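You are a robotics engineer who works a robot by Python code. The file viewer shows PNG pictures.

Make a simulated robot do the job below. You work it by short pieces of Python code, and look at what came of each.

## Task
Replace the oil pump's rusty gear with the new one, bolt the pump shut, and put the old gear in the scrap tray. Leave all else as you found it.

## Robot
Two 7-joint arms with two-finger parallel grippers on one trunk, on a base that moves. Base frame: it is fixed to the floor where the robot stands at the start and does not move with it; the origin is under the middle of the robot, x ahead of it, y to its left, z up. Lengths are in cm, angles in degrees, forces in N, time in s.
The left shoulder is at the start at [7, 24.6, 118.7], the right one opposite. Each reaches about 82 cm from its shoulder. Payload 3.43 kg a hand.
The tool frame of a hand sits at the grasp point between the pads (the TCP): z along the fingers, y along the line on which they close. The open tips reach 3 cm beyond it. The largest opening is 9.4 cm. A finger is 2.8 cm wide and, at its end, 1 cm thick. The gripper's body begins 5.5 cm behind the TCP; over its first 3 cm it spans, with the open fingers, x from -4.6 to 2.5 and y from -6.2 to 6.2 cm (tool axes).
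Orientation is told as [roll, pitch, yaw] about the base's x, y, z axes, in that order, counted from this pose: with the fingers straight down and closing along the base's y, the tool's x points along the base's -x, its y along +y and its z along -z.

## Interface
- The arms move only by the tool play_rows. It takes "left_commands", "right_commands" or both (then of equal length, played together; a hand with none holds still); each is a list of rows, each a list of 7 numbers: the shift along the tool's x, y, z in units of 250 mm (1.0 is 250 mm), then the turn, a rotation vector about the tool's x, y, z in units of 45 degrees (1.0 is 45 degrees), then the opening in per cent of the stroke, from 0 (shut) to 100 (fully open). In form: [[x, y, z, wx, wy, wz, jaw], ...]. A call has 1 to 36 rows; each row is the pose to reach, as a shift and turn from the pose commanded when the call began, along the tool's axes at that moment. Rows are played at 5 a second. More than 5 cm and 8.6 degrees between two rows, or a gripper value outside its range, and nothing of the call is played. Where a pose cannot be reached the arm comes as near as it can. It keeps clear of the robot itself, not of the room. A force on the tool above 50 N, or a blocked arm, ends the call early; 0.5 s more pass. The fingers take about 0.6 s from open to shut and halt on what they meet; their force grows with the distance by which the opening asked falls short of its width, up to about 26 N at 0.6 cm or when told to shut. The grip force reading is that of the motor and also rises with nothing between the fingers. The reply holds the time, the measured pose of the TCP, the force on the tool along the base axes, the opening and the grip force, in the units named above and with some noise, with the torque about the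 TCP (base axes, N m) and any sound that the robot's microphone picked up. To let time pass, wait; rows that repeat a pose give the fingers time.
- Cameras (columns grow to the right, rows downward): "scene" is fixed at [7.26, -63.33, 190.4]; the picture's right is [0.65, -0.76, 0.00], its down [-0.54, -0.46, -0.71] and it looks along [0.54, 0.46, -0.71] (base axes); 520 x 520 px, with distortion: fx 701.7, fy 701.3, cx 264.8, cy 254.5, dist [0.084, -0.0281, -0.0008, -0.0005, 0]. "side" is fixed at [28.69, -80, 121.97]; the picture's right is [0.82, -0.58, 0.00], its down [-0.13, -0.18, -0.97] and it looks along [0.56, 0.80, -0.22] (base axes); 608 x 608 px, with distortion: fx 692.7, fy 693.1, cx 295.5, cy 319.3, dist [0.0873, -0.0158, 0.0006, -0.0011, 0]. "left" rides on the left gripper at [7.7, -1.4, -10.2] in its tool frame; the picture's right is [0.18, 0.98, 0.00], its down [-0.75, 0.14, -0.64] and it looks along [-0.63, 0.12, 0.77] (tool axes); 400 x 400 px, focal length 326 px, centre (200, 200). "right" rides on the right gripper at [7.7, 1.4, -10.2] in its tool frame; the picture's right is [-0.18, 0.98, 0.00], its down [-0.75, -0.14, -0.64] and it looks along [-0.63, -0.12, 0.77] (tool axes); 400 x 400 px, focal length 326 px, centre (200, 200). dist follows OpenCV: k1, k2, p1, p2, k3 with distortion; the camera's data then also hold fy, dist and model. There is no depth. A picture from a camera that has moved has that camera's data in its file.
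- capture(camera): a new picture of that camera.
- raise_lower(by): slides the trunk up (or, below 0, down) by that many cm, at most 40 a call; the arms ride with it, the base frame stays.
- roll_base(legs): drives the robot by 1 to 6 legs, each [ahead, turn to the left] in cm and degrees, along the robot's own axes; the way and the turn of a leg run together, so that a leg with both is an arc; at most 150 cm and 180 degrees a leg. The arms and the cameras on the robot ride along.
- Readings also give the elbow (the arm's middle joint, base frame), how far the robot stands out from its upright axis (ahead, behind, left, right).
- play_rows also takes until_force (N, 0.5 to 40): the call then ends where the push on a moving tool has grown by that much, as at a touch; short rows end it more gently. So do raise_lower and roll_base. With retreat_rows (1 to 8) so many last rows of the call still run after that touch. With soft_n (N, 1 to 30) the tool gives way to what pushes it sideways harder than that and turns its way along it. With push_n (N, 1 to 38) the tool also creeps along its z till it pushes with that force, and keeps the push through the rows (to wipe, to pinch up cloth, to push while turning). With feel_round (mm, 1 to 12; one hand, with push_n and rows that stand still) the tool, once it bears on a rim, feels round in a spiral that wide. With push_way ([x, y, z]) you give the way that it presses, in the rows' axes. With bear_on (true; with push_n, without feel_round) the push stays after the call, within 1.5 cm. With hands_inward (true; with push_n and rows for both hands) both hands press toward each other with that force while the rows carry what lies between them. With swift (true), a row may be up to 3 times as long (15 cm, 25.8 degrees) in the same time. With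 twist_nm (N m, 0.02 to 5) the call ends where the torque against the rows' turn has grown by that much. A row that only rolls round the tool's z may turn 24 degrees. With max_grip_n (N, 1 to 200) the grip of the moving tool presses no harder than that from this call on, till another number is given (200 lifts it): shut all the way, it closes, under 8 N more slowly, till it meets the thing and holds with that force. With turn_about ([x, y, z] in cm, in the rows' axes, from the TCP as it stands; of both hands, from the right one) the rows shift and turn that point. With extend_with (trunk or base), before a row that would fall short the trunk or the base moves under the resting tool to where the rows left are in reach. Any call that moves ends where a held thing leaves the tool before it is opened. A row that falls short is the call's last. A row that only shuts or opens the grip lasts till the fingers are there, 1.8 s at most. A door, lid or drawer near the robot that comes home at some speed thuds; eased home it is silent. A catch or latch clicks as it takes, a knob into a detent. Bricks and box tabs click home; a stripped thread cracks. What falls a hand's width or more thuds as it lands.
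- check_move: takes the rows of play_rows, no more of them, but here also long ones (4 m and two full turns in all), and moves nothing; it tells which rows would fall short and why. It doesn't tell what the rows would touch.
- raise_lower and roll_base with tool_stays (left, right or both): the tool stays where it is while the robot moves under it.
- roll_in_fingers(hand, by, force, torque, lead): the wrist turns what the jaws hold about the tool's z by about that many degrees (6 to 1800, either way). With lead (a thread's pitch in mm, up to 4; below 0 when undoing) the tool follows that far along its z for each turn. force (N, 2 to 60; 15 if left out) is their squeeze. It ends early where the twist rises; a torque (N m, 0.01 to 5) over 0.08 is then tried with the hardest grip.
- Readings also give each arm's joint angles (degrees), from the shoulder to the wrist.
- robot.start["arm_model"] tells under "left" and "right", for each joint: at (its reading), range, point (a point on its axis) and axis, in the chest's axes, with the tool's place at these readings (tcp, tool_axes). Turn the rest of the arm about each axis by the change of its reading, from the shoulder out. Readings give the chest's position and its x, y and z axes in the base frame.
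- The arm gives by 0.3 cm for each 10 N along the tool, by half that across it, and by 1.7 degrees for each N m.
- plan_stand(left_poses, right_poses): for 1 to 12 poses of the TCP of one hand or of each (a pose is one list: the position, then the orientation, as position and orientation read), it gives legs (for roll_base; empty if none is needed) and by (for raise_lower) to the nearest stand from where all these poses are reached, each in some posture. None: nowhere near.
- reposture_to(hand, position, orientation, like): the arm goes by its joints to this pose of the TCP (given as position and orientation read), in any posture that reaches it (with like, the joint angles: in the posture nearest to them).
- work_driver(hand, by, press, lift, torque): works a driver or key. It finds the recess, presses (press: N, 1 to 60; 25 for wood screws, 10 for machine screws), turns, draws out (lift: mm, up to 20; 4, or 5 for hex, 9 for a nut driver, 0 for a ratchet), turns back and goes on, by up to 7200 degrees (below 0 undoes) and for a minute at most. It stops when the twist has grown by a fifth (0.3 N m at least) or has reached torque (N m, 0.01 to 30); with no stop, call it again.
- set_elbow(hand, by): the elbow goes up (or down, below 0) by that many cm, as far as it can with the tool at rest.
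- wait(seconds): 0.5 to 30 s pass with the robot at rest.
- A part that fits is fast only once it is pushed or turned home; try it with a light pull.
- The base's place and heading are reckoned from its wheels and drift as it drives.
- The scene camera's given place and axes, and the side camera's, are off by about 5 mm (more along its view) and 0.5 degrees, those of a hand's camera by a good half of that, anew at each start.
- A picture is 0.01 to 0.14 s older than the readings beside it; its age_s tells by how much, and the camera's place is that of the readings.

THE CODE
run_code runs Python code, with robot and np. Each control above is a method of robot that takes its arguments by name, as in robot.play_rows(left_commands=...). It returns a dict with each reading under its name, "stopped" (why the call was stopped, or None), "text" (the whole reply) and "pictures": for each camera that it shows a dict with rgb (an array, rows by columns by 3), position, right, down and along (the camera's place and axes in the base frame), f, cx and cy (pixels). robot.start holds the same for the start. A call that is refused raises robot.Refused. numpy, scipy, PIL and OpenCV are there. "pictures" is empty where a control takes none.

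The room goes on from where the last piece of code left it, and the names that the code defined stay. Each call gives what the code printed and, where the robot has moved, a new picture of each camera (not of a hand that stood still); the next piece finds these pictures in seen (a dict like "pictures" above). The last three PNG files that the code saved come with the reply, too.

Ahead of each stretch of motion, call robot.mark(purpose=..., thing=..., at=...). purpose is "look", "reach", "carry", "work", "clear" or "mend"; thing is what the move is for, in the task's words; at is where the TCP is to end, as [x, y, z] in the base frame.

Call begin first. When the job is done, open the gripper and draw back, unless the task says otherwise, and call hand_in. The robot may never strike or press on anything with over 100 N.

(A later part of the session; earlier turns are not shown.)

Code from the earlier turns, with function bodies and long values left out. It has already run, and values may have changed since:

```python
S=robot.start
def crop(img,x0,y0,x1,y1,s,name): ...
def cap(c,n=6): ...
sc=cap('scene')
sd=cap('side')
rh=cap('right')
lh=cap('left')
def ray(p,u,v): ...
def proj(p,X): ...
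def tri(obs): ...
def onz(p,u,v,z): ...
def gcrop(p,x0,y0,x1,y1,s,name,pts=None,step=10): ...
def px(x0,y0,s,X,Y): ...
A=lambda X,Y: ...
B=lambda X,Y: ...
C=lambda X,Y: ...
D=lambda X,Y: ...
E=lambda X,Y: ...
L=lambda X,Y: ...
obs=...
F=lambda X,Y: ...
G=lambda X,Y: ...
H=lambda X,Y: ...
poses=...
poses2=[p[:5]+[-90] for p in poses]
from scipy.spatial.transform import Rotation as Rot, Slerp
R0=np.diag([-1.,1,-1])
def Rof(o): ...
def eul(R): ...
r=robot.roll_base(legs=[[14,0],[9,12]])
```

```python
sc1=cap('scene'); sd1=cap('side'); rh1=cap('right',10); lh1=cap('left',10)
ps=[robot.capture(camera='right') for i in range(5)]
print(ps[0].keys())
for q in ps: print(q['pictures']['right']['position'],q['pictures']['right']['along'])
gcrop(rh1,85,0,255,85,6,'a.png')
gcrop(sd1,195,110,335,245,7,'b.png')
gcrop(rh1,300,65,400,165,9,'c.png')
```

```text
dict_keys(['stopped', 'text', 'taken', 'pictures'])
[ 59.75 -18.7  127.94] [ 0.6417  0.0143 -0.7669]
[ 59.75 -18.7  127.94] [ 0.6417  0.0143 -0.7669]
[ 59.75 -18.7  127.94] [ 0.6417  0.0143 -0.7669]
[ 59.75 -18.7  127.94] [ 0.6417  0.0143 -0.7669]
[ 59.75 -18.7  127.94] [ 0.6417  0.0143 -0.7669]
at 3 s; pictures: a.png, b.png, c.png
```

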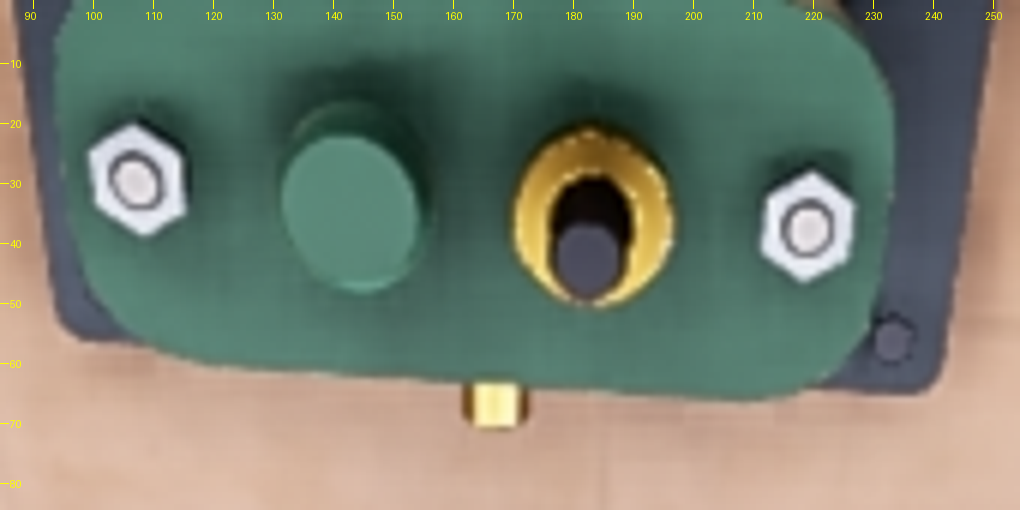

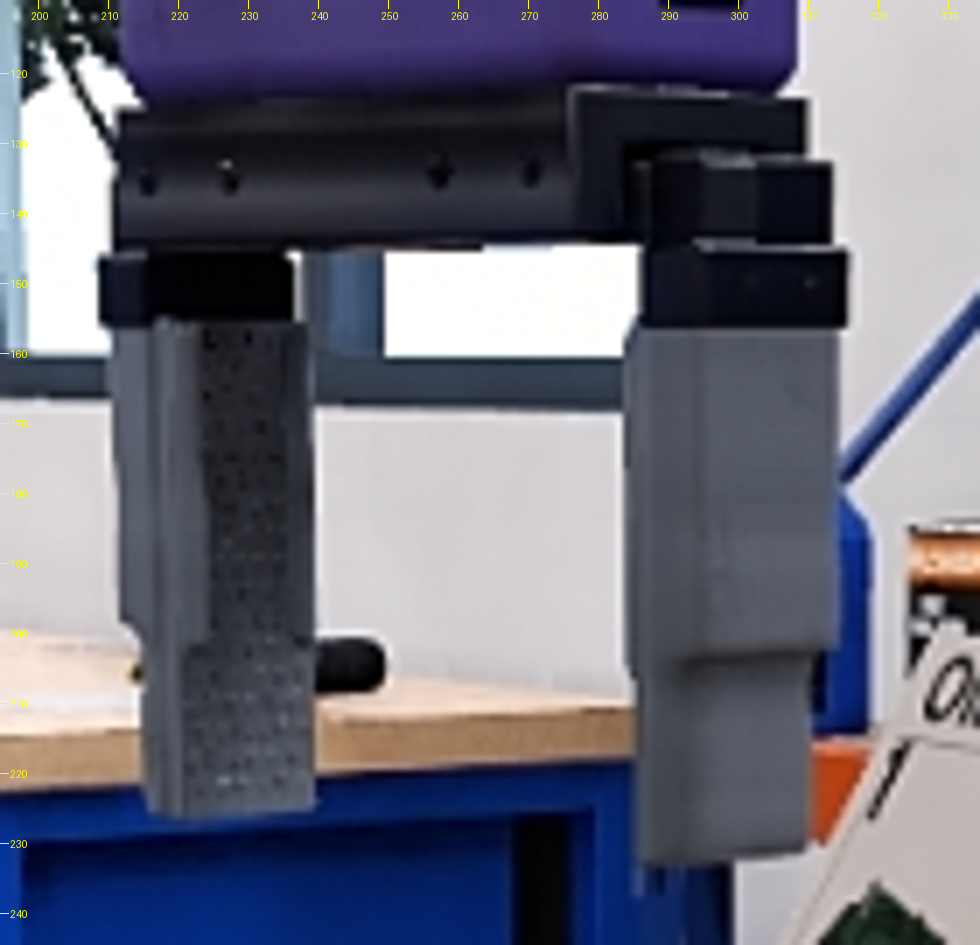

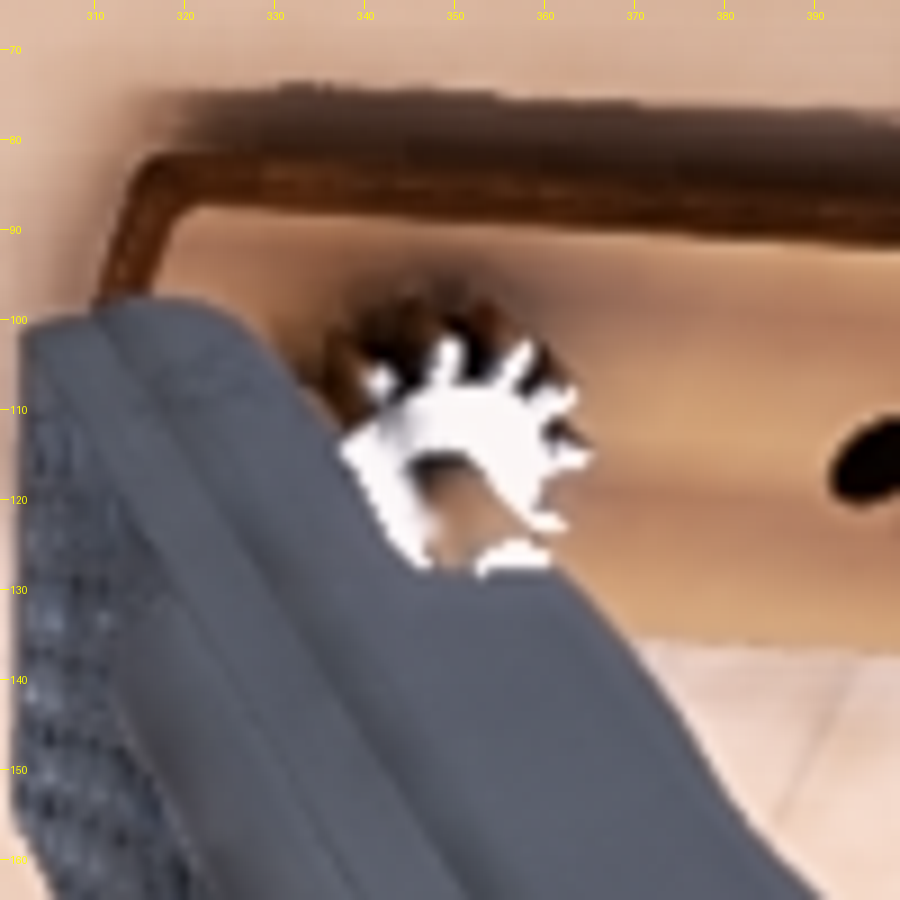

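```python
from scipy.optimize import least_squares
views={}   # name -> dict(p, cam, pre, T(pos,R))
OBS=[]     # (view, point, u, v)
def addview(name,p,cam,rd=None,pre=False):
    v=dict(p=p,cam=cam,pre=pre,key=None)
    if rd is not None:
        h='left' if cam=='left' else 'right'
        v['pos']=np.array(rd[h+'_position'],float); v['R']=Rof(rd[h+'_orientation']); v['key']=h+'%.2f'%rd['time']; v['open']=rd[h+'_opening']
    views[name]=v
def ob(view,pt,uv,w=1.0): OBS.append((view,pt,uv[0],uv[1],w))
addview('sc',sc,'scene');addview('sd',sd,'side');addview('rh',rh,'right',S,True);addview('lh',lh,'left',S,True)
r1=r
addview('rh1',rh1,'right',r1);addview('lh1',lh1,'left',r1);addview('sd1',sd1,'side',r1);addview('sc1',sc1,'scene',r1)
nm={id(sc):'sc',id(sd):'sd',id(rh):'rh',id(lh):'lh'}
for k,o in obs.items():
    for p,u,v in o: ob(nm[id(p)],k,(u,v),0.5 if k.startswith('rail') else 1)
for k,(X,Y) in dict(nutR=(137,180),nutL=(808,227),boss=(350,213),shaft=(586,260)).items(): ob('rh1',k,px(85,0,6,X,Y))
for v in ['rh','rh1']:
    V=views[v];p=V['p']
    print(V['R'].T@(p['position']-V['pos']), (V['R'].T@np.stack([p['right'],p['down'],p['along']],1)).T.round(4))
V=views['rh1']
tp=np.array([[sx*1.4,sy*y,z] for sx in(1,-1) for sy in (1,-1) for y in (4.7,5.7) for z in (3,0)])
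W=V['pos']+tp@V['R'].T
gcrop(rh1,0,80,400,320,3,'a.png',W,20)
gcrop(sd1,195,110,335,245,7,'b.png',W)
gcrop(lh1,0,0,150,100,6,'c.png')
print(onz(*D(712,135),102.6),onz(*D(895,237),102.6))
```

```text
[  7.85206349   1.3        -10.28372009] [[-1.820e-01  9.833e-01 -7.000e-04]
 [-7.551e-01 -1.403e-01 -6.404e-01]
 [-6.299e-01 -1.160e-01  7.681e-01]]
[  7.78326541   1.23522449 -10.26      ] [[-0.1861  0.9826  0.    ]
 [-0.7535 -0.1427 -0.6418]
 [-0.6307 -0.1194  0.7669]]
[ 86.29 -42.54 102.6 ] [ 86.19 -48.84 102.6 ]
at 3 s; pictures: a.png, b.png, c.png
```

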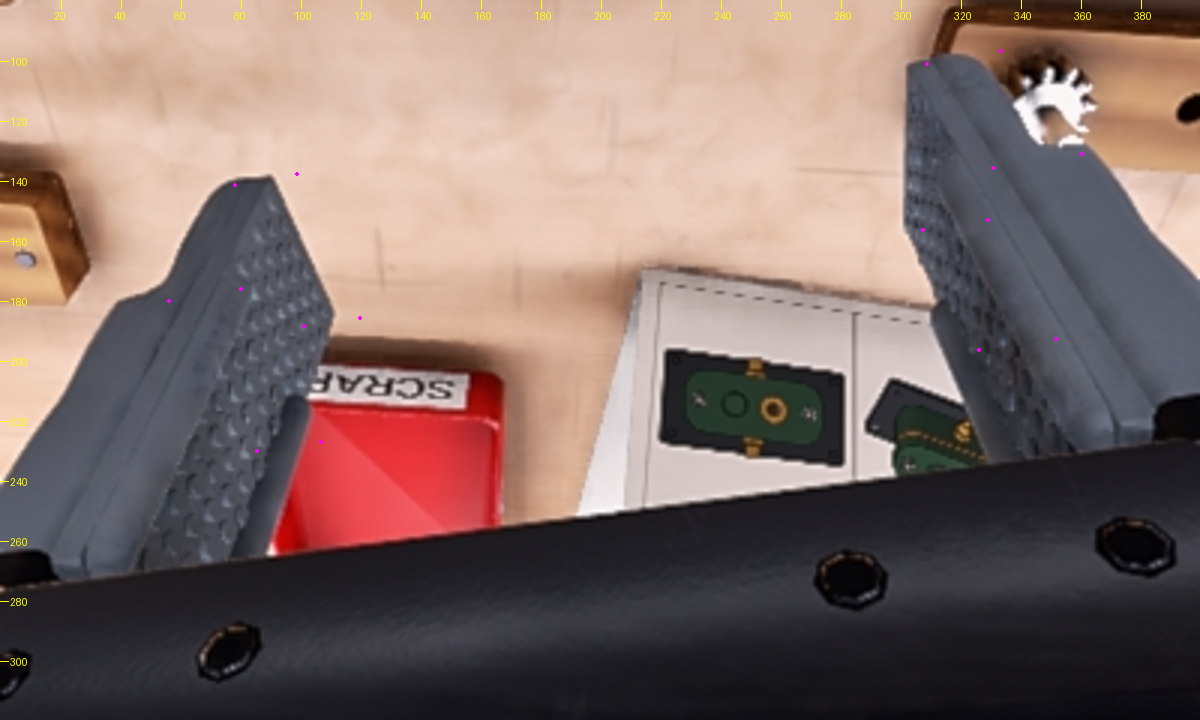

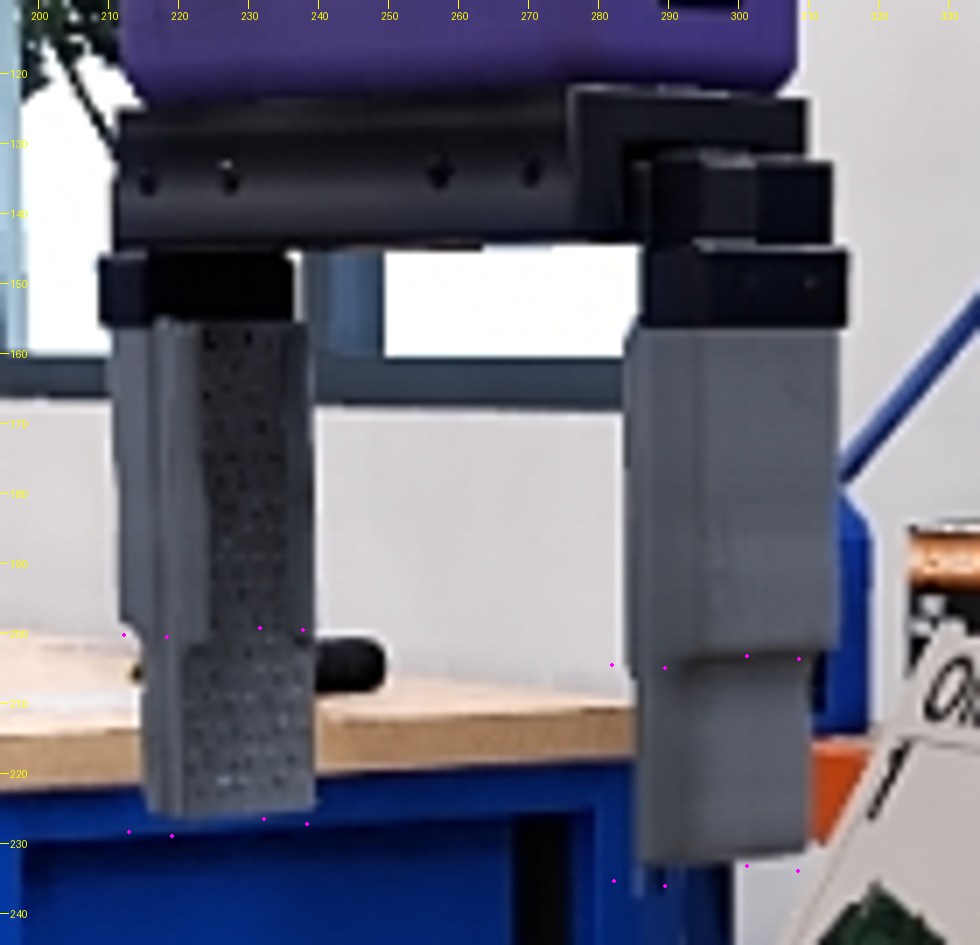

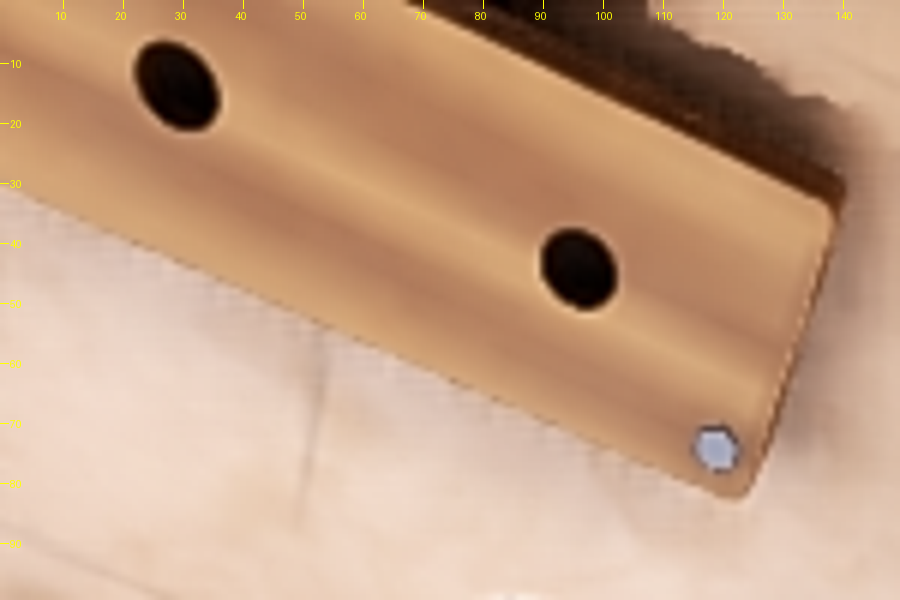

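```python
for k,(X,Y) in dict(hole1=(177,86),hole2=(579,268),blkscrew=(716,448)).items(): ob('lh1',k,px(0,0,6,X,Y))
ob('rh1','keyscrew',px(0,80,3,25,259),0.7)
ob('rh1','hole1',px(300,65,9,878,460),0.4)
class ST: pass
st=ST(); st.pos=np.array([67.62,-18.3,117.72]); st.R=Rof([0,0,11.9]); st.jaw=100; st.r=r1
def Y(yaw): return Rof([0,0,yaw])
def jawp(cm): return float(np.clip(cm/9.4*100,0,100))
def mkrow(p,R,j):
    return list(st.R.T@(np.array(p)-st.pos)/25)+list(np.degrees(Rot.from_matrix(st.R.T@R).as_rotvec())/45)+[j]
def plan(wps,v=3.5,w=7.5,nmin=2,blend=True):
    """wps: list of (pos,R or None,jaw or None); smooth path, rounded corners"""
    P=[st.pos];Rs=[st.R];J=[st.jaw]
    for p,R,j in wps:
        P.append(np.array(p,float));Rs.append(Rs[-1] if R is None else R);J.append(J[-1] if j is None else j)
    d=[max(np.linalg.norm(P[i+1]-P[i])/v,np.degrees(Rot.from_matrix(Rs[i].T@Rs[i+1]).magnitude())/w,1e-3) for i in range(len(P)-1)]
    T=np.r_[0,np.cumsum(d)]; tot=T[-1]
    n=max(nmin,int(np.ceil(tot+1.0)))
    sp=np.ones(n); 
    if n>=3: sp[0]=.55;sp[-1]=.45
    s=np.cumsum(sp)/sp.sum()*tot; s[-1]=tot
    sl=Slerp(T,Rot.from_matrix(Rs)); P=np.array(P); rows=[]
    for t in s:
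        h=min(0.8,t,tot-t) if blend else 0
        ts=np.linspace(t-h,t+h,9)
        p=np.array([np.interp(ts,T,P[:,k]).mean() for k in range(3)])
        rows.append(mkrow(p,sl([min(t,tot)]).as_matrix()[0],float(np.interp(t,T,J))))
    return [[float(x) for x in q] for q in rows],(P[-1],Rs[-1],J[-1])
def show(r):
    print('t',r['time'],'pos',r['right_position'],'ori',r['right_orientation'],'F',r['right_ft_force'],'T',r['right_wrist_torque'],'open',r['right_opening'],'grip',r['right_grip_force'],'q',r['right_joint angles'],'trunk',r['trunk travel left (down, up)'][1],'stopped',r['stopped'])
    for l in r['text'].split('\n'):
        if not l.startswith(('left_','right_p','right_o','right_ft','right_w','right_g','right_j','right_e','time','trunk','robot x','stands','chest')): print('   >>',l)
def sync(r,keepR=False):
    st.pos=np.array(r['right_position'],float)
    if not keepR: st.R=Rof(r['right_orientation'])
    st.r=r
def go(wps,v=3.5,w=7.5,nmin=2,hold=0,blend=True,**kw):
    rows,(p,R,j)=plan(wps,v,w,nmin,blend); rows+= [rows[-1]]*hold
    r=robot.play_rows(right_commands=rows,**kw); show(r)
    st.jaw=j; st.r=r
    if r['stopped'] or 'push_n' in kw or 'soft_n' in kw: sync(r)
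    else: st.pos=p;st.R=R
    return r
def chk(wps,**k): print(robot.check_move(right_commands=plan(wps,**k)[0])['text'])
chk([([82,-41,115],Y(88),70),([86.2,-46.8,110],Y(88),60),([86.2,-46.8,102],None,None)])
```

```text
every row is in reach
at 3 s; pictures: scene, side
```

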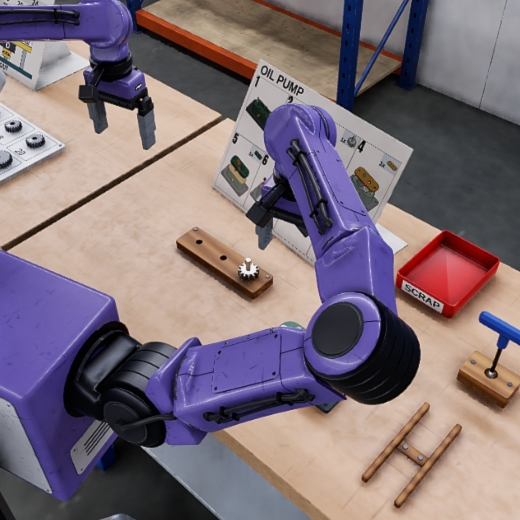

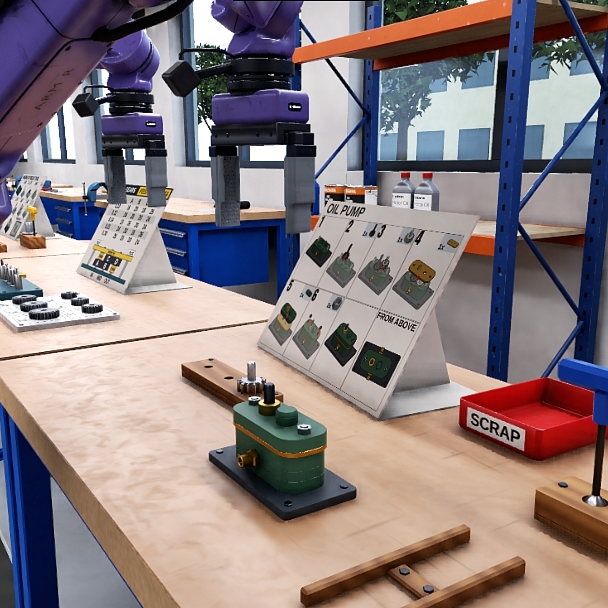

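```python
robot.mark(purpose='reach',thing='nut driver',at=[86.2,-46.8,102])
r=go([([83,-42,114],Y(80),70),([86.2,-46.8,110],Y(88),60)])
def snap(n,cams=('right','side','scene'),k=8):
    out=[]
    for c in cams:
        p=cap(c,k); nme={'right':'rh','side':'sd','scene':'sc','left':'lh'}[c]+str(n); addview(nme,p,c,st.r); globals()[nme]=p
snap(2)
gcrop(rh2,0,0,400,300,3,'a.png',None,20)
gcrop(sc2,380,150,520,420,4,'b.png')
gcrop(sd2,500,200,608,420,5,'c.png')
```

```text
t 6.2 pos [86.19, -46.89, 110.15] ori [0.1, -0.1, 88.0] F [0.3, 0.9, -0.4] T [0.0, 0.02, 0.01] open 5.82 grip 0.1 q [122.2, 64.5, 58.0, 55.1, -38.1, -117.8, -49.1] trunk 7.3 stopped None
   >> right joints allow a turn about the tool's z of: [260.0, -130.0]
at 6 s; pictures: scene, right, side, a.png, b.png, c.png
```

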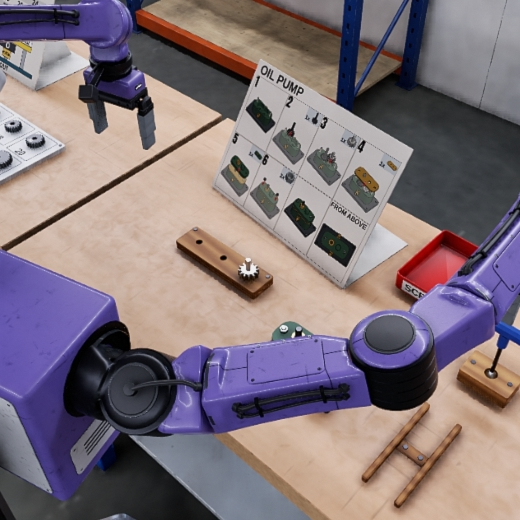

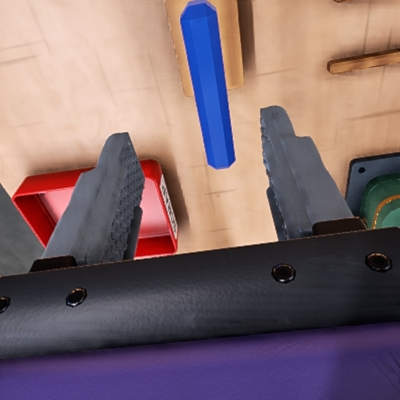

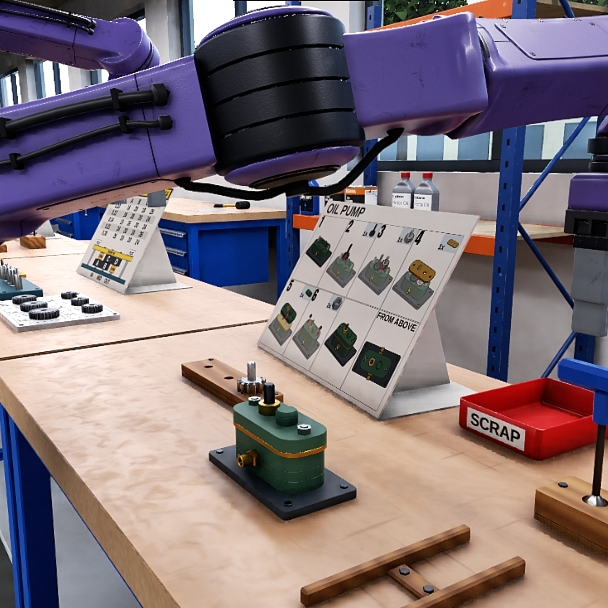

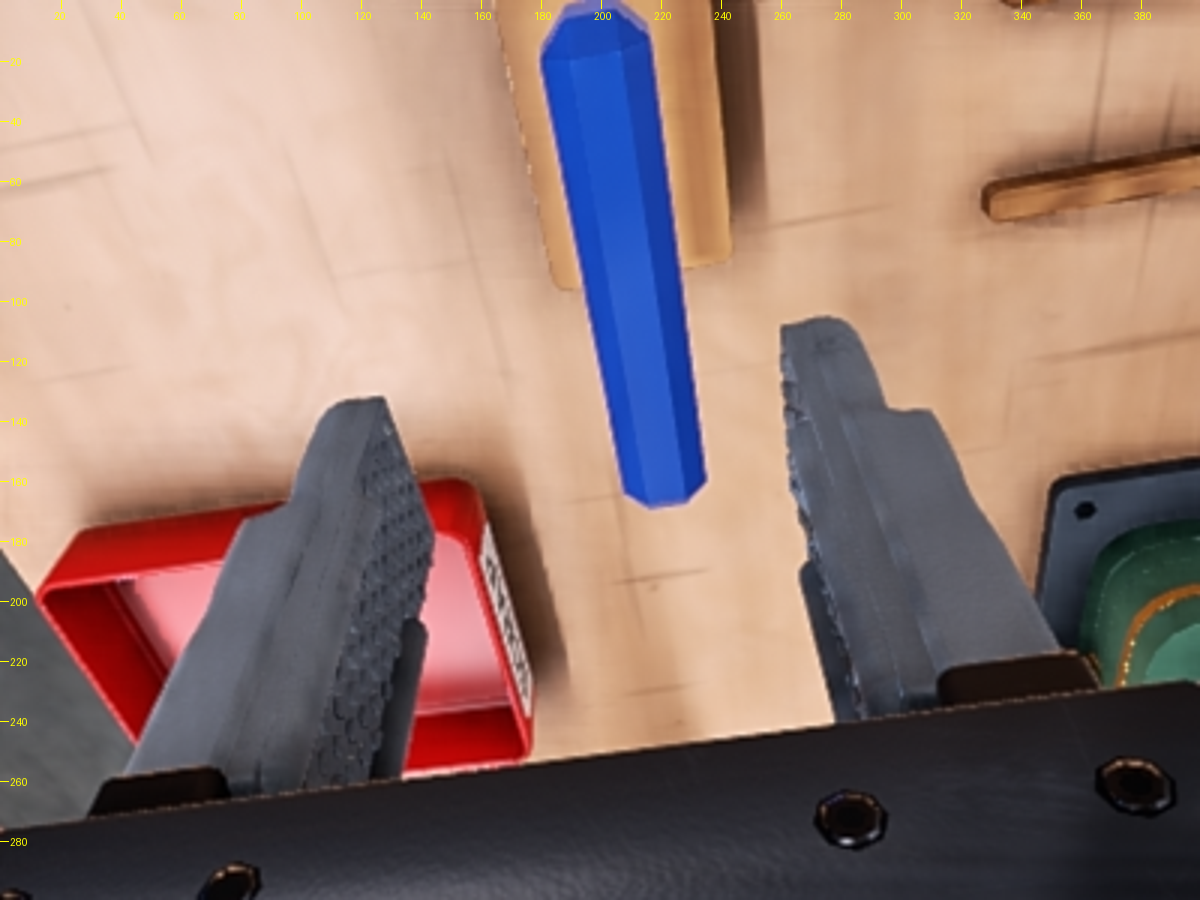

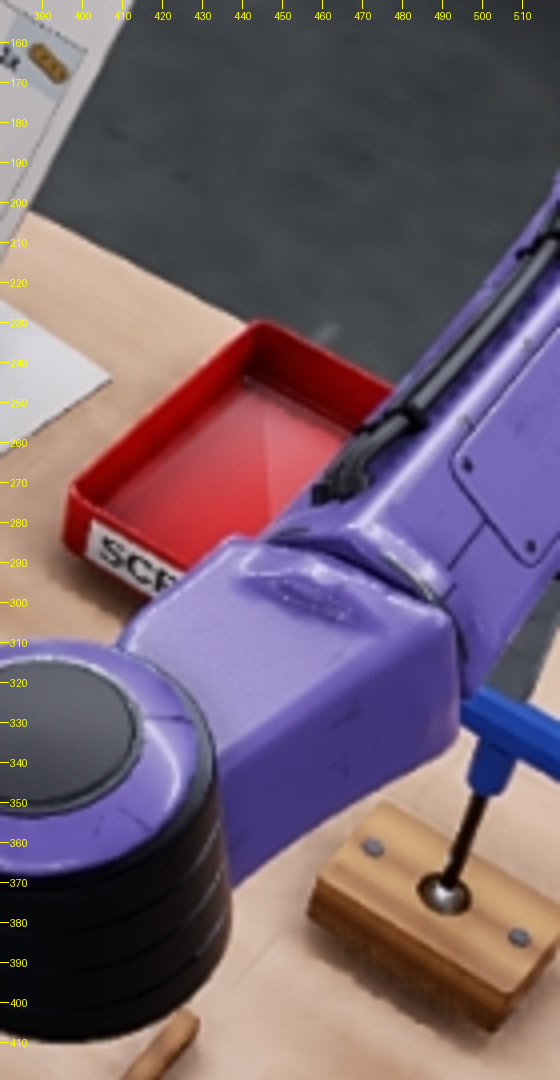

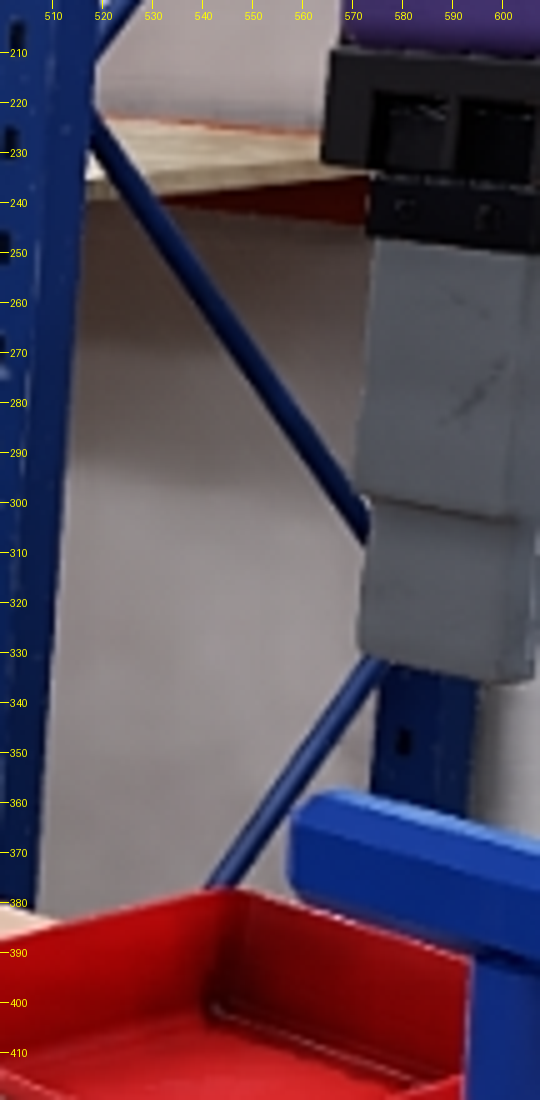

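```python
for k,(X,Yy) in {'f++':(907,63),'f-+':(905,224),'f+-':(272,176),'f--':(334,315),'b+2':(1136,547),'b+1':(851,579),'b-1':(229,651)}.items(): ob('rh1','@'+k,px(0,80,3,X,Yy),0.5 if k[1]=='-' and k[0]=='f' else 0.8)
for k,(X,Yy) in {'f++':(781,325),'f+-':(384,397),'f--':(434,535)}.items(): ob('rh2','@'+k,px(0,0,3,X,Yy),0.6)
for k,(X,Yy) in {'f++':(181,817),'f-+':(315,810),'f+-':(635,863),'b+2':(148,183),'b+1':(229,182),'b-1':(439,174),'b-2':(531,172)}.items(): ob('sd1','@'+k,px(195,110,7,X,Yy),0.7)
ob('rh2','scr_fr',px(0,0,3,1085,511)); ob('rh2','rail1far',px(0,0,3,992,207),0.2)
def rv(x): return Rot.from_rotvec(np.radians(x)).as_matrix()
def given_mount(cam):
    ts=[];Ms=[]
    for V in views.values():
        if V['cam']==cam:
            p=V['p'];ts.append(V['R'].T@(p['position']-V['pos']));Ms.append(V['R'].T@np.stack([p['right'],p['down'],p['along']],1))
    t=np.mean(ts,0); nom=np.array([7.7,1.4 if cam=='right' else -1.4,-10.2]); t=nom+np.clip((t-nom)*len(ts)/(len(ts)+6),-.05,.05)
    return t,Rot.from_matrix(Ms).mean().as_matrix()
PTS={}; EXTRA=[]; CAL={}
def BA(verbose=True):
    gm={c:given_mount(c) for c in ('left','right')}
    used=sorted({o[0] for o in OBS})
    poses={}
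    for n,V in views.items():
        if V['key'] and V['key'] not in poses: poses[V['key']]=(V['pos'],V['R'])
    for n,V in views.items():
        if V['cam'] in gm:
            p=V['p'];t,M=gm[V['cam']];Rc=Rot.from_matrix(np.stack([p['right'],p['down'],p['along']],1)@M.T)
            Rm=Rot.concatenate([Rc,Rot.from_matrix(V['R'])]).mean(weights=[1,V.get('n',1)]).as_matrix()
            poses[V['key']]=((V['pos']*V.get('n',1)+p['position']-Rc.as_matrix()@t)/(V.get('n',1)+1),Rm)
    keys=sorted({views[n]['key'] for n in used if views[n]['key']})
    names=sorted({o[1] for o in OBS if o[1][0]!='@'})
    for k in names:
        if k not in PTS:
            oo=[(views[o[0]]['p'],o[2],o[3]) for o in OBS if o[1]==k]
            PTS[k]=tri(oo)[0]
    def unpack(x):
        d=dict(scene=x[0:6],side=x[6:12],right=x[12:18],left=x[18:24],pre=x[24:27],g=x[27:34]);i=34
        d['pose']={k:x[i+6*j:i+6*j+6] for j,k in enumerate(keys)};i+=6*len(keys)
        d['pts']={k:x[i+3*j:i+3*j+3] for j,k in enumerate(names)}
        return d
    def camof(d,n):
        V=views[n];p=dict(V['p']);T=None
        if V['key']:
            pos,R=poses[V['key']];e=d['pose'].get(V['key'],np.zeros(6));pos=pos+e[:3];R=rv(e[3:])@R
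            if V['pre']:
                Q=rv([0,0,d['pre'][2]]);pos=Q@(pos-[23,0,0])+[23+d['pre'][0],d['pre'][1],0];R=Q@R
            p['T']=(pos,R)
        e=d[V['cam']]
        if V['cam'] in gm:
            t,M=gm[V['cam']];p['position']=pos+R@(t+e[:3]);M=R@rv(e[3:])@M
        else:
            p['position']=p['position']+e[:3];M=rv(e[3:])@np.stack([p['right'],p['down'],p['along']],1)
        p['right'],p['down'],p['along']=M.T
        return p
    def toolpt(d,k,V):
        g=d['g'];sg=lambda c:1 if c=='+' else -1
        if k[1]=='f': return np.array([sg(k[2])*g[0],sg(k[3])*(V['open']/2+g[6]),g[1]])
        return np.array([g[2],sg(k[2])*g[3+int(k[3])],g[3]])
    byv={n:[o for o in OBS if o[0]==n] for n in used}
    def res(x,lab=False):
        d=unpack(x);out=[];L=[]
        for n in used:
            p=camof(d,n)
            X=[p['T'][0]+p['T'][1]@toolpt(d,o[1],views[n]) if o[1][0]=='@' else d['pts'][o[1]] for o in byv[n]]
            e=proj(p,X)-np.array([o[2:4] for o in byv[n]])
            out.append((e*np.array([o[4] for o in byv[n]])[:,None]/0.4).ravel()); L+=[(n,o[1],ee.round(1).tolist()) for o,ee in zip(byv[n],e) if np.abs(ee).max()>0.9]
        if lab: return L
        for c in('scene','side'): out.append(d[c]/[.5,.5,.5,.4,.4,.4])
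        for c in('left','right'): out.append(d[c]/[.25,.25,.25,.25,.25,.25])
        out.append(d['pre']/[.4,.4,.5]); out.append((d['g'][[0,1,6]]-[1.4,3,0])/[.05,.04,.04])
        for k in keys: out.append(d['pose'][k]/[.05,.05,.05,.07,.07,.07])
        for f in EXTRA: out.append(np.atleast_1d(f(d['pts'])))
        return np.concatenate(out)
    x0=np.r_[CAL.get('x',np.r_[np.zeros(27),1.4,3,2.4,-6.5,2.7,4.9,0]),np.zeros(6*len(keys)),np.concatenate([PTS[k] for k in names])]
    s=least_squares(res,x0,loss='soft_l1',f_scale=2,max_nfev=25);d=unpack(s.x);CAL['x']=s.x[:34]
    sdv=unpack(np.sqrt(np.diag(np.linalg.pinv(s.jac.T@s.jac))))
    PTS.update(d['pts'])
    for n in views: CAL[n]=camof(d,n)
    if verbose:
        print('cost',round(s.cost,1),res(s.x,True))
        for c in('scene','side','right','left','pre','g'): print(c,d[c].round(2),sdv[c].round(2))
        for k in names: print(k,PTS[k].round(2),sdv['pts'][k].round(2))
for a,b in [('nutR','nutL'),('scr_nr','scr_fr'),('scr_nr','scr_nl'),('hole1','hole2'),('blkscrew','blkscrew2'),('Hs1','Hs2')]:
    EXTRA.append(lambda P,a=a,b=b:(P[a][2]-P[b][2])/0.03)
BA()
c=CAL['rh2']
for z in (103.3,103.6,103.9):
    print(z,[onz(c,*px(0,0,3,X,Yy),z) for X,Yy in [(569,60),(619,55),(650,508),(685,503)]])
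print(tri([(CAL['sc'],*px(340,290,5,725,107)),(CAL['sd2'],*px(500,200,5,333,792)),(c,*px(0,0,3,667,506))]))
```

```text
cost 15.5 [('rh2', 'rail1far', [1.6, 1.2])]
scene [-0.17  0.08  0.09  0.05  0.4  -0.41] [0.34 0.32 0.34 0.15 0.18 0.13]
side [-0.11 -0.11 -0.18  0.07  0.2   0.05] [0.19 0.21 0.2  0.12 0.16 0.13]
right [ 0.06  0.1  -0.08 -0.2  -0.47 -0.05] [0.05 0.02 0.08 0.07 0.17 0.09]
left [ 0.06 -0.16 -0.19  0.09 -0.06  0.02] [0.18 0.19 0.21 0.21 0.2  0.2 ]
pre [ 0.09  0.02 -0.09] [0.13 0.16 0.17]
g [ 1.35  3.01  2.37 -6.33  2.17  3.95  0.08] [0.02 0.04 0.04 0.06 0.02 0.03 0.02]
Hs1 [ 65.52 -43.01  88.68] [0.1  0.09 0.13]
Hs2 [ 65.38 -45.83  88.68] [0.1  0.09 0.13]
blkscrew [80.02 17.11 90.07] [0.14 0.17 0.16]
blkscrew2 [79.24 -3.18 90.07] [0.14 0.16 0.16]
boss [ 67.39 -23.26  96.25] [0.07 0.06 0.1 ]
hole1 [77.59  7.05 89.87] [0.13 0.16 0.15]
hole2 [77.87 14.02 89.87] [0.14 0.17 0.15]
keyhole [ 85.37 -47.28  90.93] [0.16 0.12 0.17]
keyscrew [ 85.49 -43.84  91.07] [0.1  0.1  0.14]
newtop [77.38  0.15 94.03] [0.14 0.17 0.15]
nutL [ 67.66 -16.41  95.43] [0.07 0.07 0.1 ]
nutR [ 67.23 -26.58  95.43] [0.07 0.07 0.1 ]
rail1far [ 74.29 -41.69  89.09] [0.14 0.12 0.17]
rail2far [ 73.89 -47.77  89.19] [0.21 0.16 0.21]
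scr_fr [ 70.48 -29.05  89.07] [0.08 0.07 0.11]
scr_nl [ 64.34 -13.92  89.08] [0.1  0.11 0.11]
scr_nr [ 63.72 -28.73  89.08] [0.09 0.08 0.11]
shaft [ 67.51 -19.71  98.06] [0.07 0.06 0.1 ]
103.3 [array([ 85.43, -51.45, 103.3 ]), array([ 84.66, -51.35, 103.3 ]), array([ 85.78, -42.86, 103.3 ]), array([ 85.04, -42.82, 103.3 ])]
103.6 [array([ 85.41, -51.51, 103.6 ]), array([ 84.65, -51.41, 103.6 ]), array([ 85.76, -43.06, 103.6 ]), array([ 85.03, -43.03, 103.6 ])]
103.9 [array([ 85.39, -51.57, 103.9 ]), array([ 84.65, -51.47, 103.9 ]), array([ 85.73, -43.27, 103.9 ]), array([ 85.01, -43.24, 103.9 ])]
(array([ 85.52, -43.08, 103.57]), [[-0.3, 0.9], [-0.6, -1.5], [-2.0, -0.6]])
at 6 s; pictures: none, as the robot has not moved
```

```python
KEY=np.array([85.27,-47.27,103.4]); YW=87.5
robot.mark(purpose='reach',thing='nut driver',at=list(KEY))
r=go([(KEY+[0,0,3],Y(YW),45),(KEY,None,35)],v=2.5)
r=go([(KEY,None,0)],nmin=1,hold=1)
snap(3)
gcrop(rh3,100,0,340,300,3,'a.png',None,20)
```

```text
t 7.4 pos [85.32, -47.46, 103.43] ori [0.1, 0.2, 87.3] F [-0.7, 0.0, -0.2] T [0.0, 0.0, 0.0] open 3.31 grip 0.0 q [118.3, 69.3, 55.5, 61.6, -44.0, -106.5, -52.5] trunk 7.3 stopped None
   >> right joints allow a turn about the tool's z of: [270.0, -120.0]
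t 8.4 pos [85.28, -47.42, 103.45] ori [0.2, 0.1, 87.3] F [1.0, 0.1, 0.1] T [-0.01, 0.01, 0.0] open 2.19 grip 25.9 q [118.3, 69.3, 55.4, 61.7, -44.0, -106.6, -52.5] trunk 7.3 stopped None
   >> right_mean force: [-0.27, -0.22, -0.25]
   >> right joints allow a turn about the tool's z of: [270.0, -120.0]
at 8 s; pictures: scene, right, side, a.png
```

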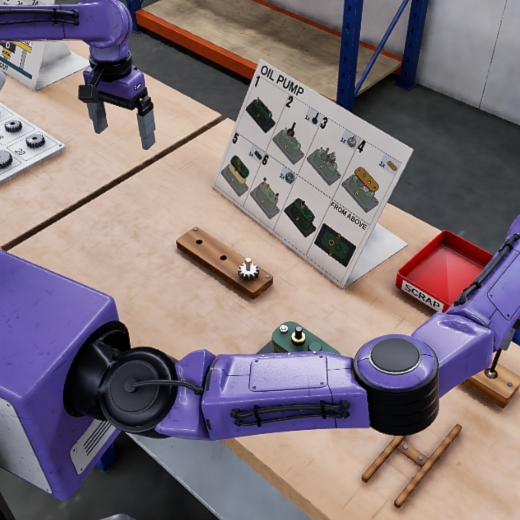

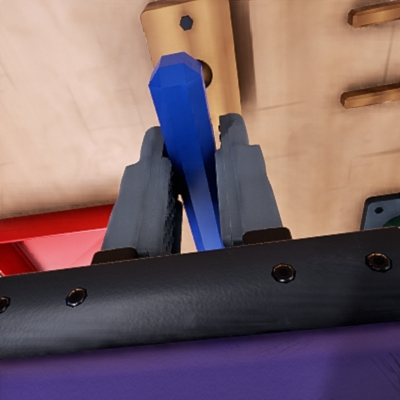

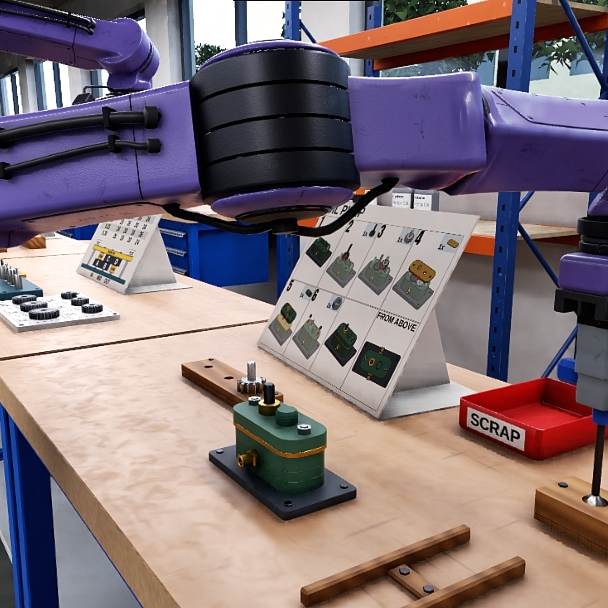

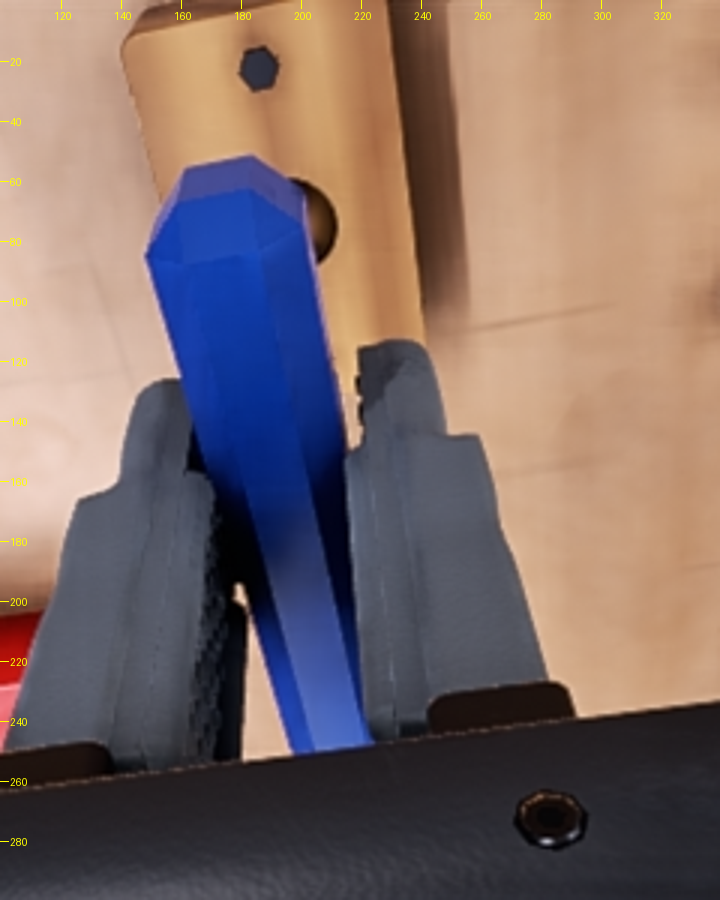

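```python
ob('rh3','keyscrew2',px(100,0,3,259,69)); ob('sc','keyscrew2',px(340,290,5,848,469))
EXTRA.append(lambda P:(P['keyscrew'][2]-P['keyscrew2'][2])/0.03)
EXTRA.append(lambda P:((P['keyscrew']+P['keyscrew2'])/2-P['keyhole'])[:2]/0.03)
BA(False)
print({k:PTS[k].round(2) for k in ['keyscrew','keyscrew2','keyhole','nutR','nutL']})
def toolcam():
    c=dict(CAL['rh1']);pos,R=c['T'];c['position']=R.T@(c['position']-pos)
    for k in('right','down','along'): c[k]=R.T@c[k]
    return c
def onax(p,u,v,ax,val):
    o,r=ray(p,u,v);return (o+r*(val-o[ax])/r[ax]).round(2)
tc=toolcam()
print('rh2',[onax(tc,*px(0,0,3,*q),0,1.35) for q in [(781,325),(850,330),(933,410),(384,397),(322,412),(243,519)]])
print('rh3',[onax(tc,*px(100,0,3,*q),0,1.35) for q in [(358,348),(425,350),(479,436),(347,450),(140,392),(77,500),(205,475)]])
print('handle',[onax(tc,*px(100,0,3,*q),0,4.2) for q in [(182,264),(257,256),(147,257),(310,232)]])
gcrop(rh3,120,90,290,260,6,'a.png',None,10)
gcrop(sd3,540,300,608,530,5,'b.png')
gcrop(rh2,240,90,380,250,6,'c.png',None,10)
```

```text
{'keyscrew': array([ 85.43, -43.89,  91.04]), 'keyscrew2': array([ 85.13, -50.73,  91.05]), 'keyhole': array([ 85.29, -47.33,  90.91]), 'nutR': array([ 67.21, -26.6 ,  95.41]), 'nutL': array([ 67.64, -16.43,  95.41])}
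rh2 [array([1.35, 2.99, 3.03]), array([1.35, 3.88, 2.51]), array([1.35, 4.38, 0.11]), array([ 1.35, -2.97,  2.95]), array([ 1.35, -3.92,  2.82]), array([ 1.35, -4.41,  0.18])]
rh3 [array([1.35, 1.2 , 2.99]), array([1.35, 2.14, 2.56]), array([1.35, 2.54, 0.08]), array([1.35, 0.93, 0.25]), array([ 1.35, -2.08,  2.8 ]), array([ 1.35, -2.57,  0.11]), array([ 1.35, -0.9 ,  0.21])]
handle [array([ 4.2 , -0.38, -0.26]), array([ 4.2 ,  0.42, -0.43]), array([ 4.2 , -0.81,  0.14]), array([ 4.2 ,  0.97, -0.04])]
at 8 s; pictures: a.png, b.png, c.png
```

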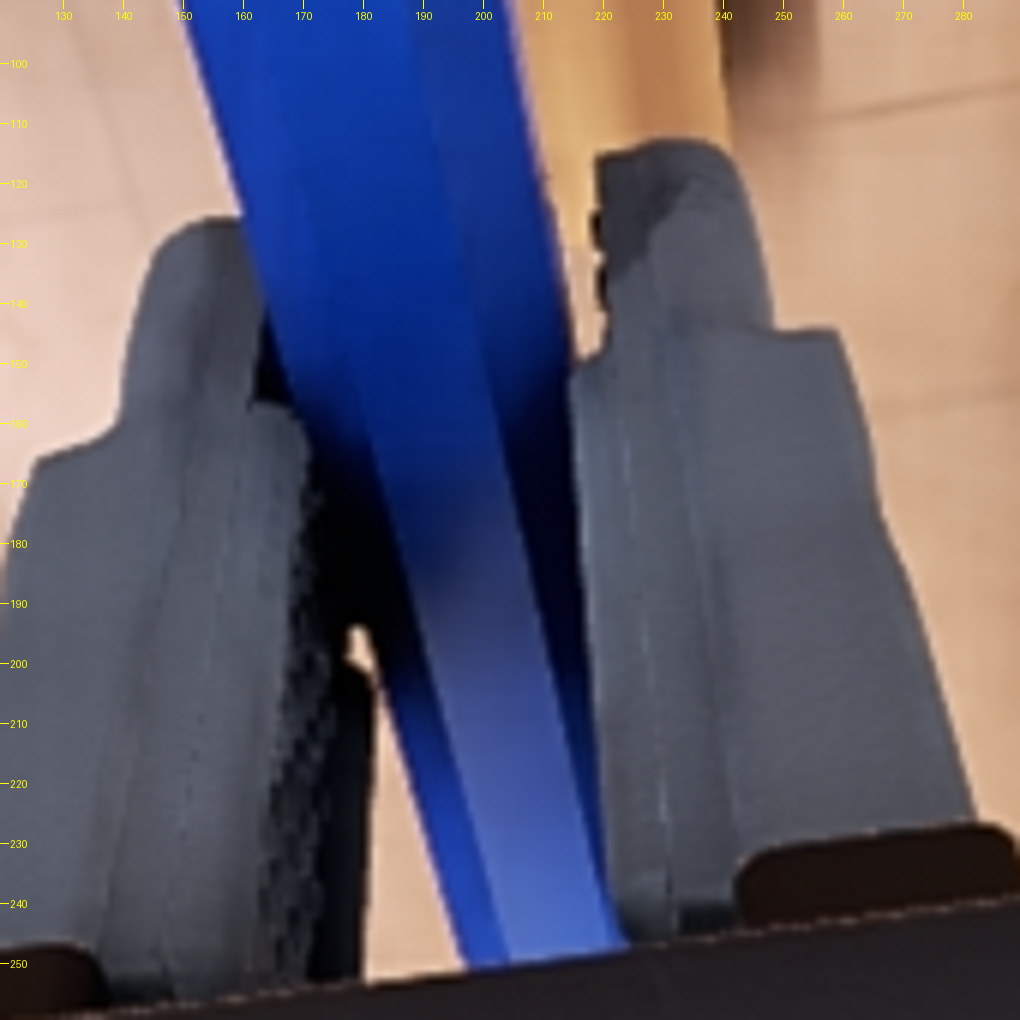

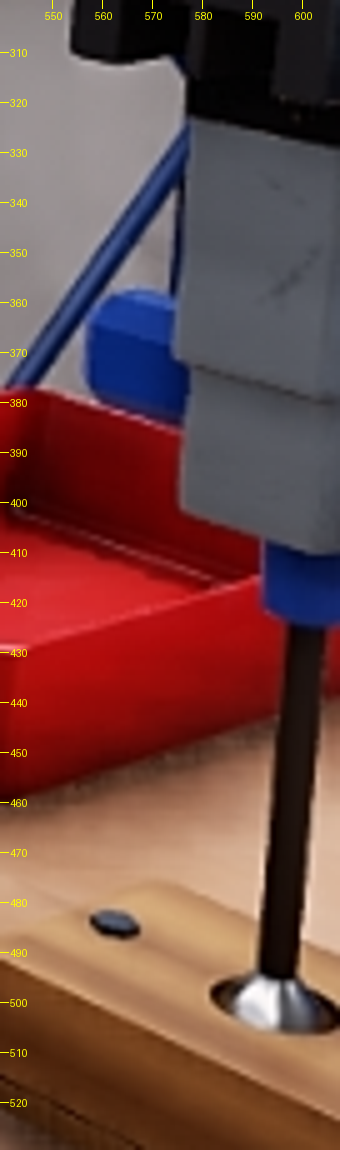

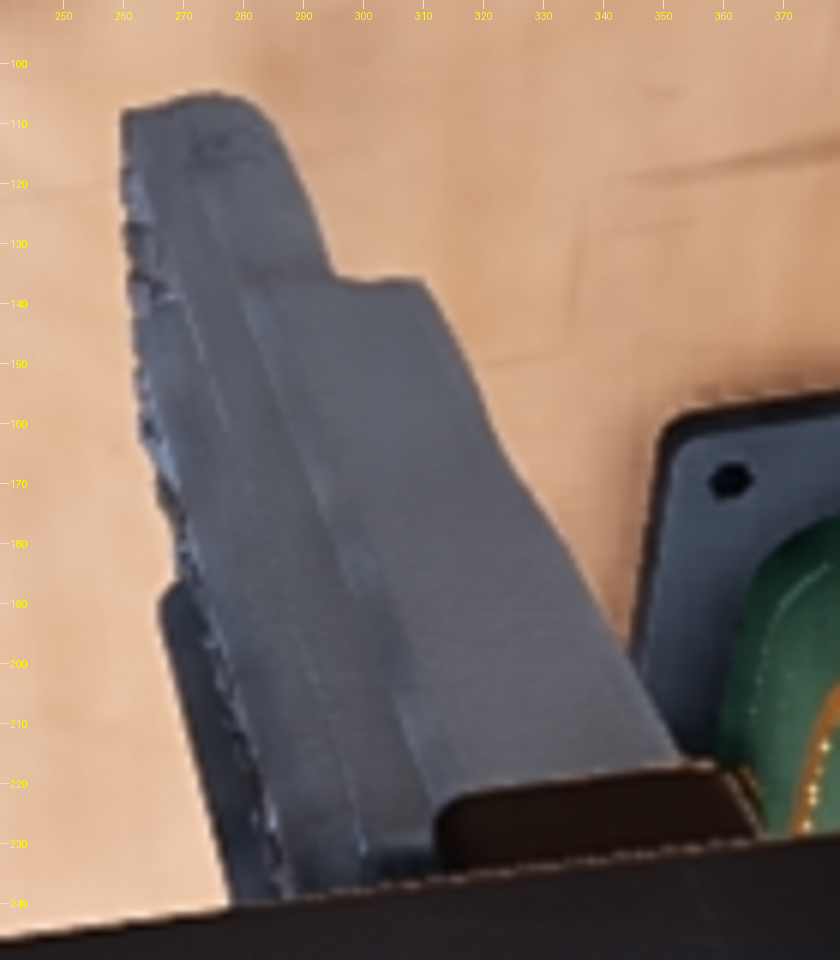

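```python
KEY=np.array([85.27,-47.19,102.1])
robot.mark(purpose='reach',thing='nut driver',at=list(KEY))
r=go([(st.pos,None,30)],nmin=1)
r=go([(KEY,None,30)],nmin=2)
r=go([(KEY,None,0)],nmin=1,hold=1)
```

```text
t 9.6 pos [85.3, -47.44, 103.42] ori [0.2, 0.1, 87.3] F [-0.4, 0.1, 0.2] T [-0.01, 0.01, 0.0] open 2.77 grip 0.1 q [118.3, 69.3, 55.4, 61.6, -43.9, -106.6, -52.5] trunk 7.3 stopped None
   >> right_mean force: [-0.15, -0.02, -0.02]
   >> right joints allow a turn about the tool's z of: [270.0, -120.0]
t 10.5 pos [85.29, -47.26, 102.14] ori [0.2, 0.2, 87.3] F [0.7, 0.0, 0.2] T [0.01, 0.0, 0.01] open 2.77 grip 0.1 q [116.9, 69.3, 54.9, 61.9, -44.6, -104.1, -53.5] trunk 7.3 stopped None
   >> right joints allow a turn about the tool's z of: [270.0, -120.0]
t 11.6 pos [85.25, -47.31, 102.16] ori [-0.1, -0.2, 87.3] F [0.1, -0.5, 0.2] T [-0.01, 0.01, -0.02] open 2.2 grip 26.1 q [117.1, 69.6, 55.0, 62.1, -44.7, -103.8, -53.7] trunk 7.3 stopped None
   >> right_mean force: [-0.05, -0.15, 0.43]
   >> right joints allow a turn about the tool's z of: [270.0, -120.0]
at 12 s; pictures: scene, right, side
```

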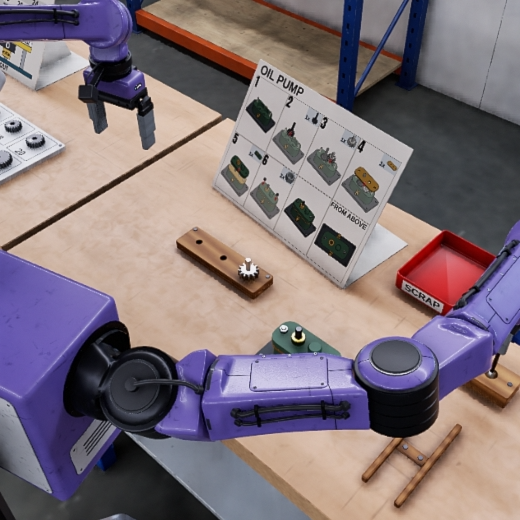

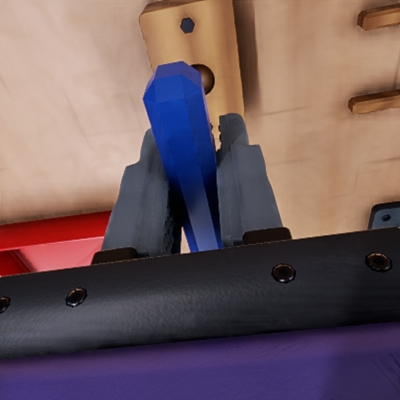

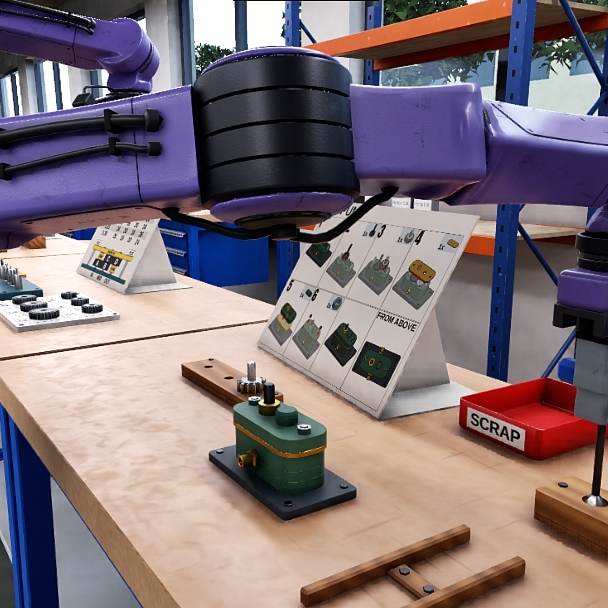

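```python
snap(4); rKEY=r
robot.mark(purpose='carry',thing='nut driver',at=[67.21,-26.6,110])
r=go([(KEY+[0,0,8],None,0),([80,-41,112.5],None,0),([69,-28.5,112.3],None,0),([67.21,-26.6,111.2],None,0)],v=3.0)
snap(5)
gcrop(sd5,250,240,360,450,5,'a.png')
gcrop(rh5,130,0,290,160,6,'b.png')
```

```text
t 12.9 pos [83.63, -45.37, 110.83] ori [-0.2, 0.1, 87.3] F [0.9, -0.4, -1.4] T [-0.02, -0.03, -0.02] open 0.01 grip 20.3 q [128.1, 70.9, 57.4, 67.5, -39.2, -121.1, -40.3] trunk 7.3 stopped stopped in row 5 (right hand): the held thing left the tool; the commanded pose is now the measured one
   >> right joints allow a turn about the tool's z of: [270.0, -140.0]
   >> stopped in row 5 (right hand): the held thing left the tool; the commanded pose is now the measured one
at 14 s; pictures: scene, right, side, a.png, b.png
```

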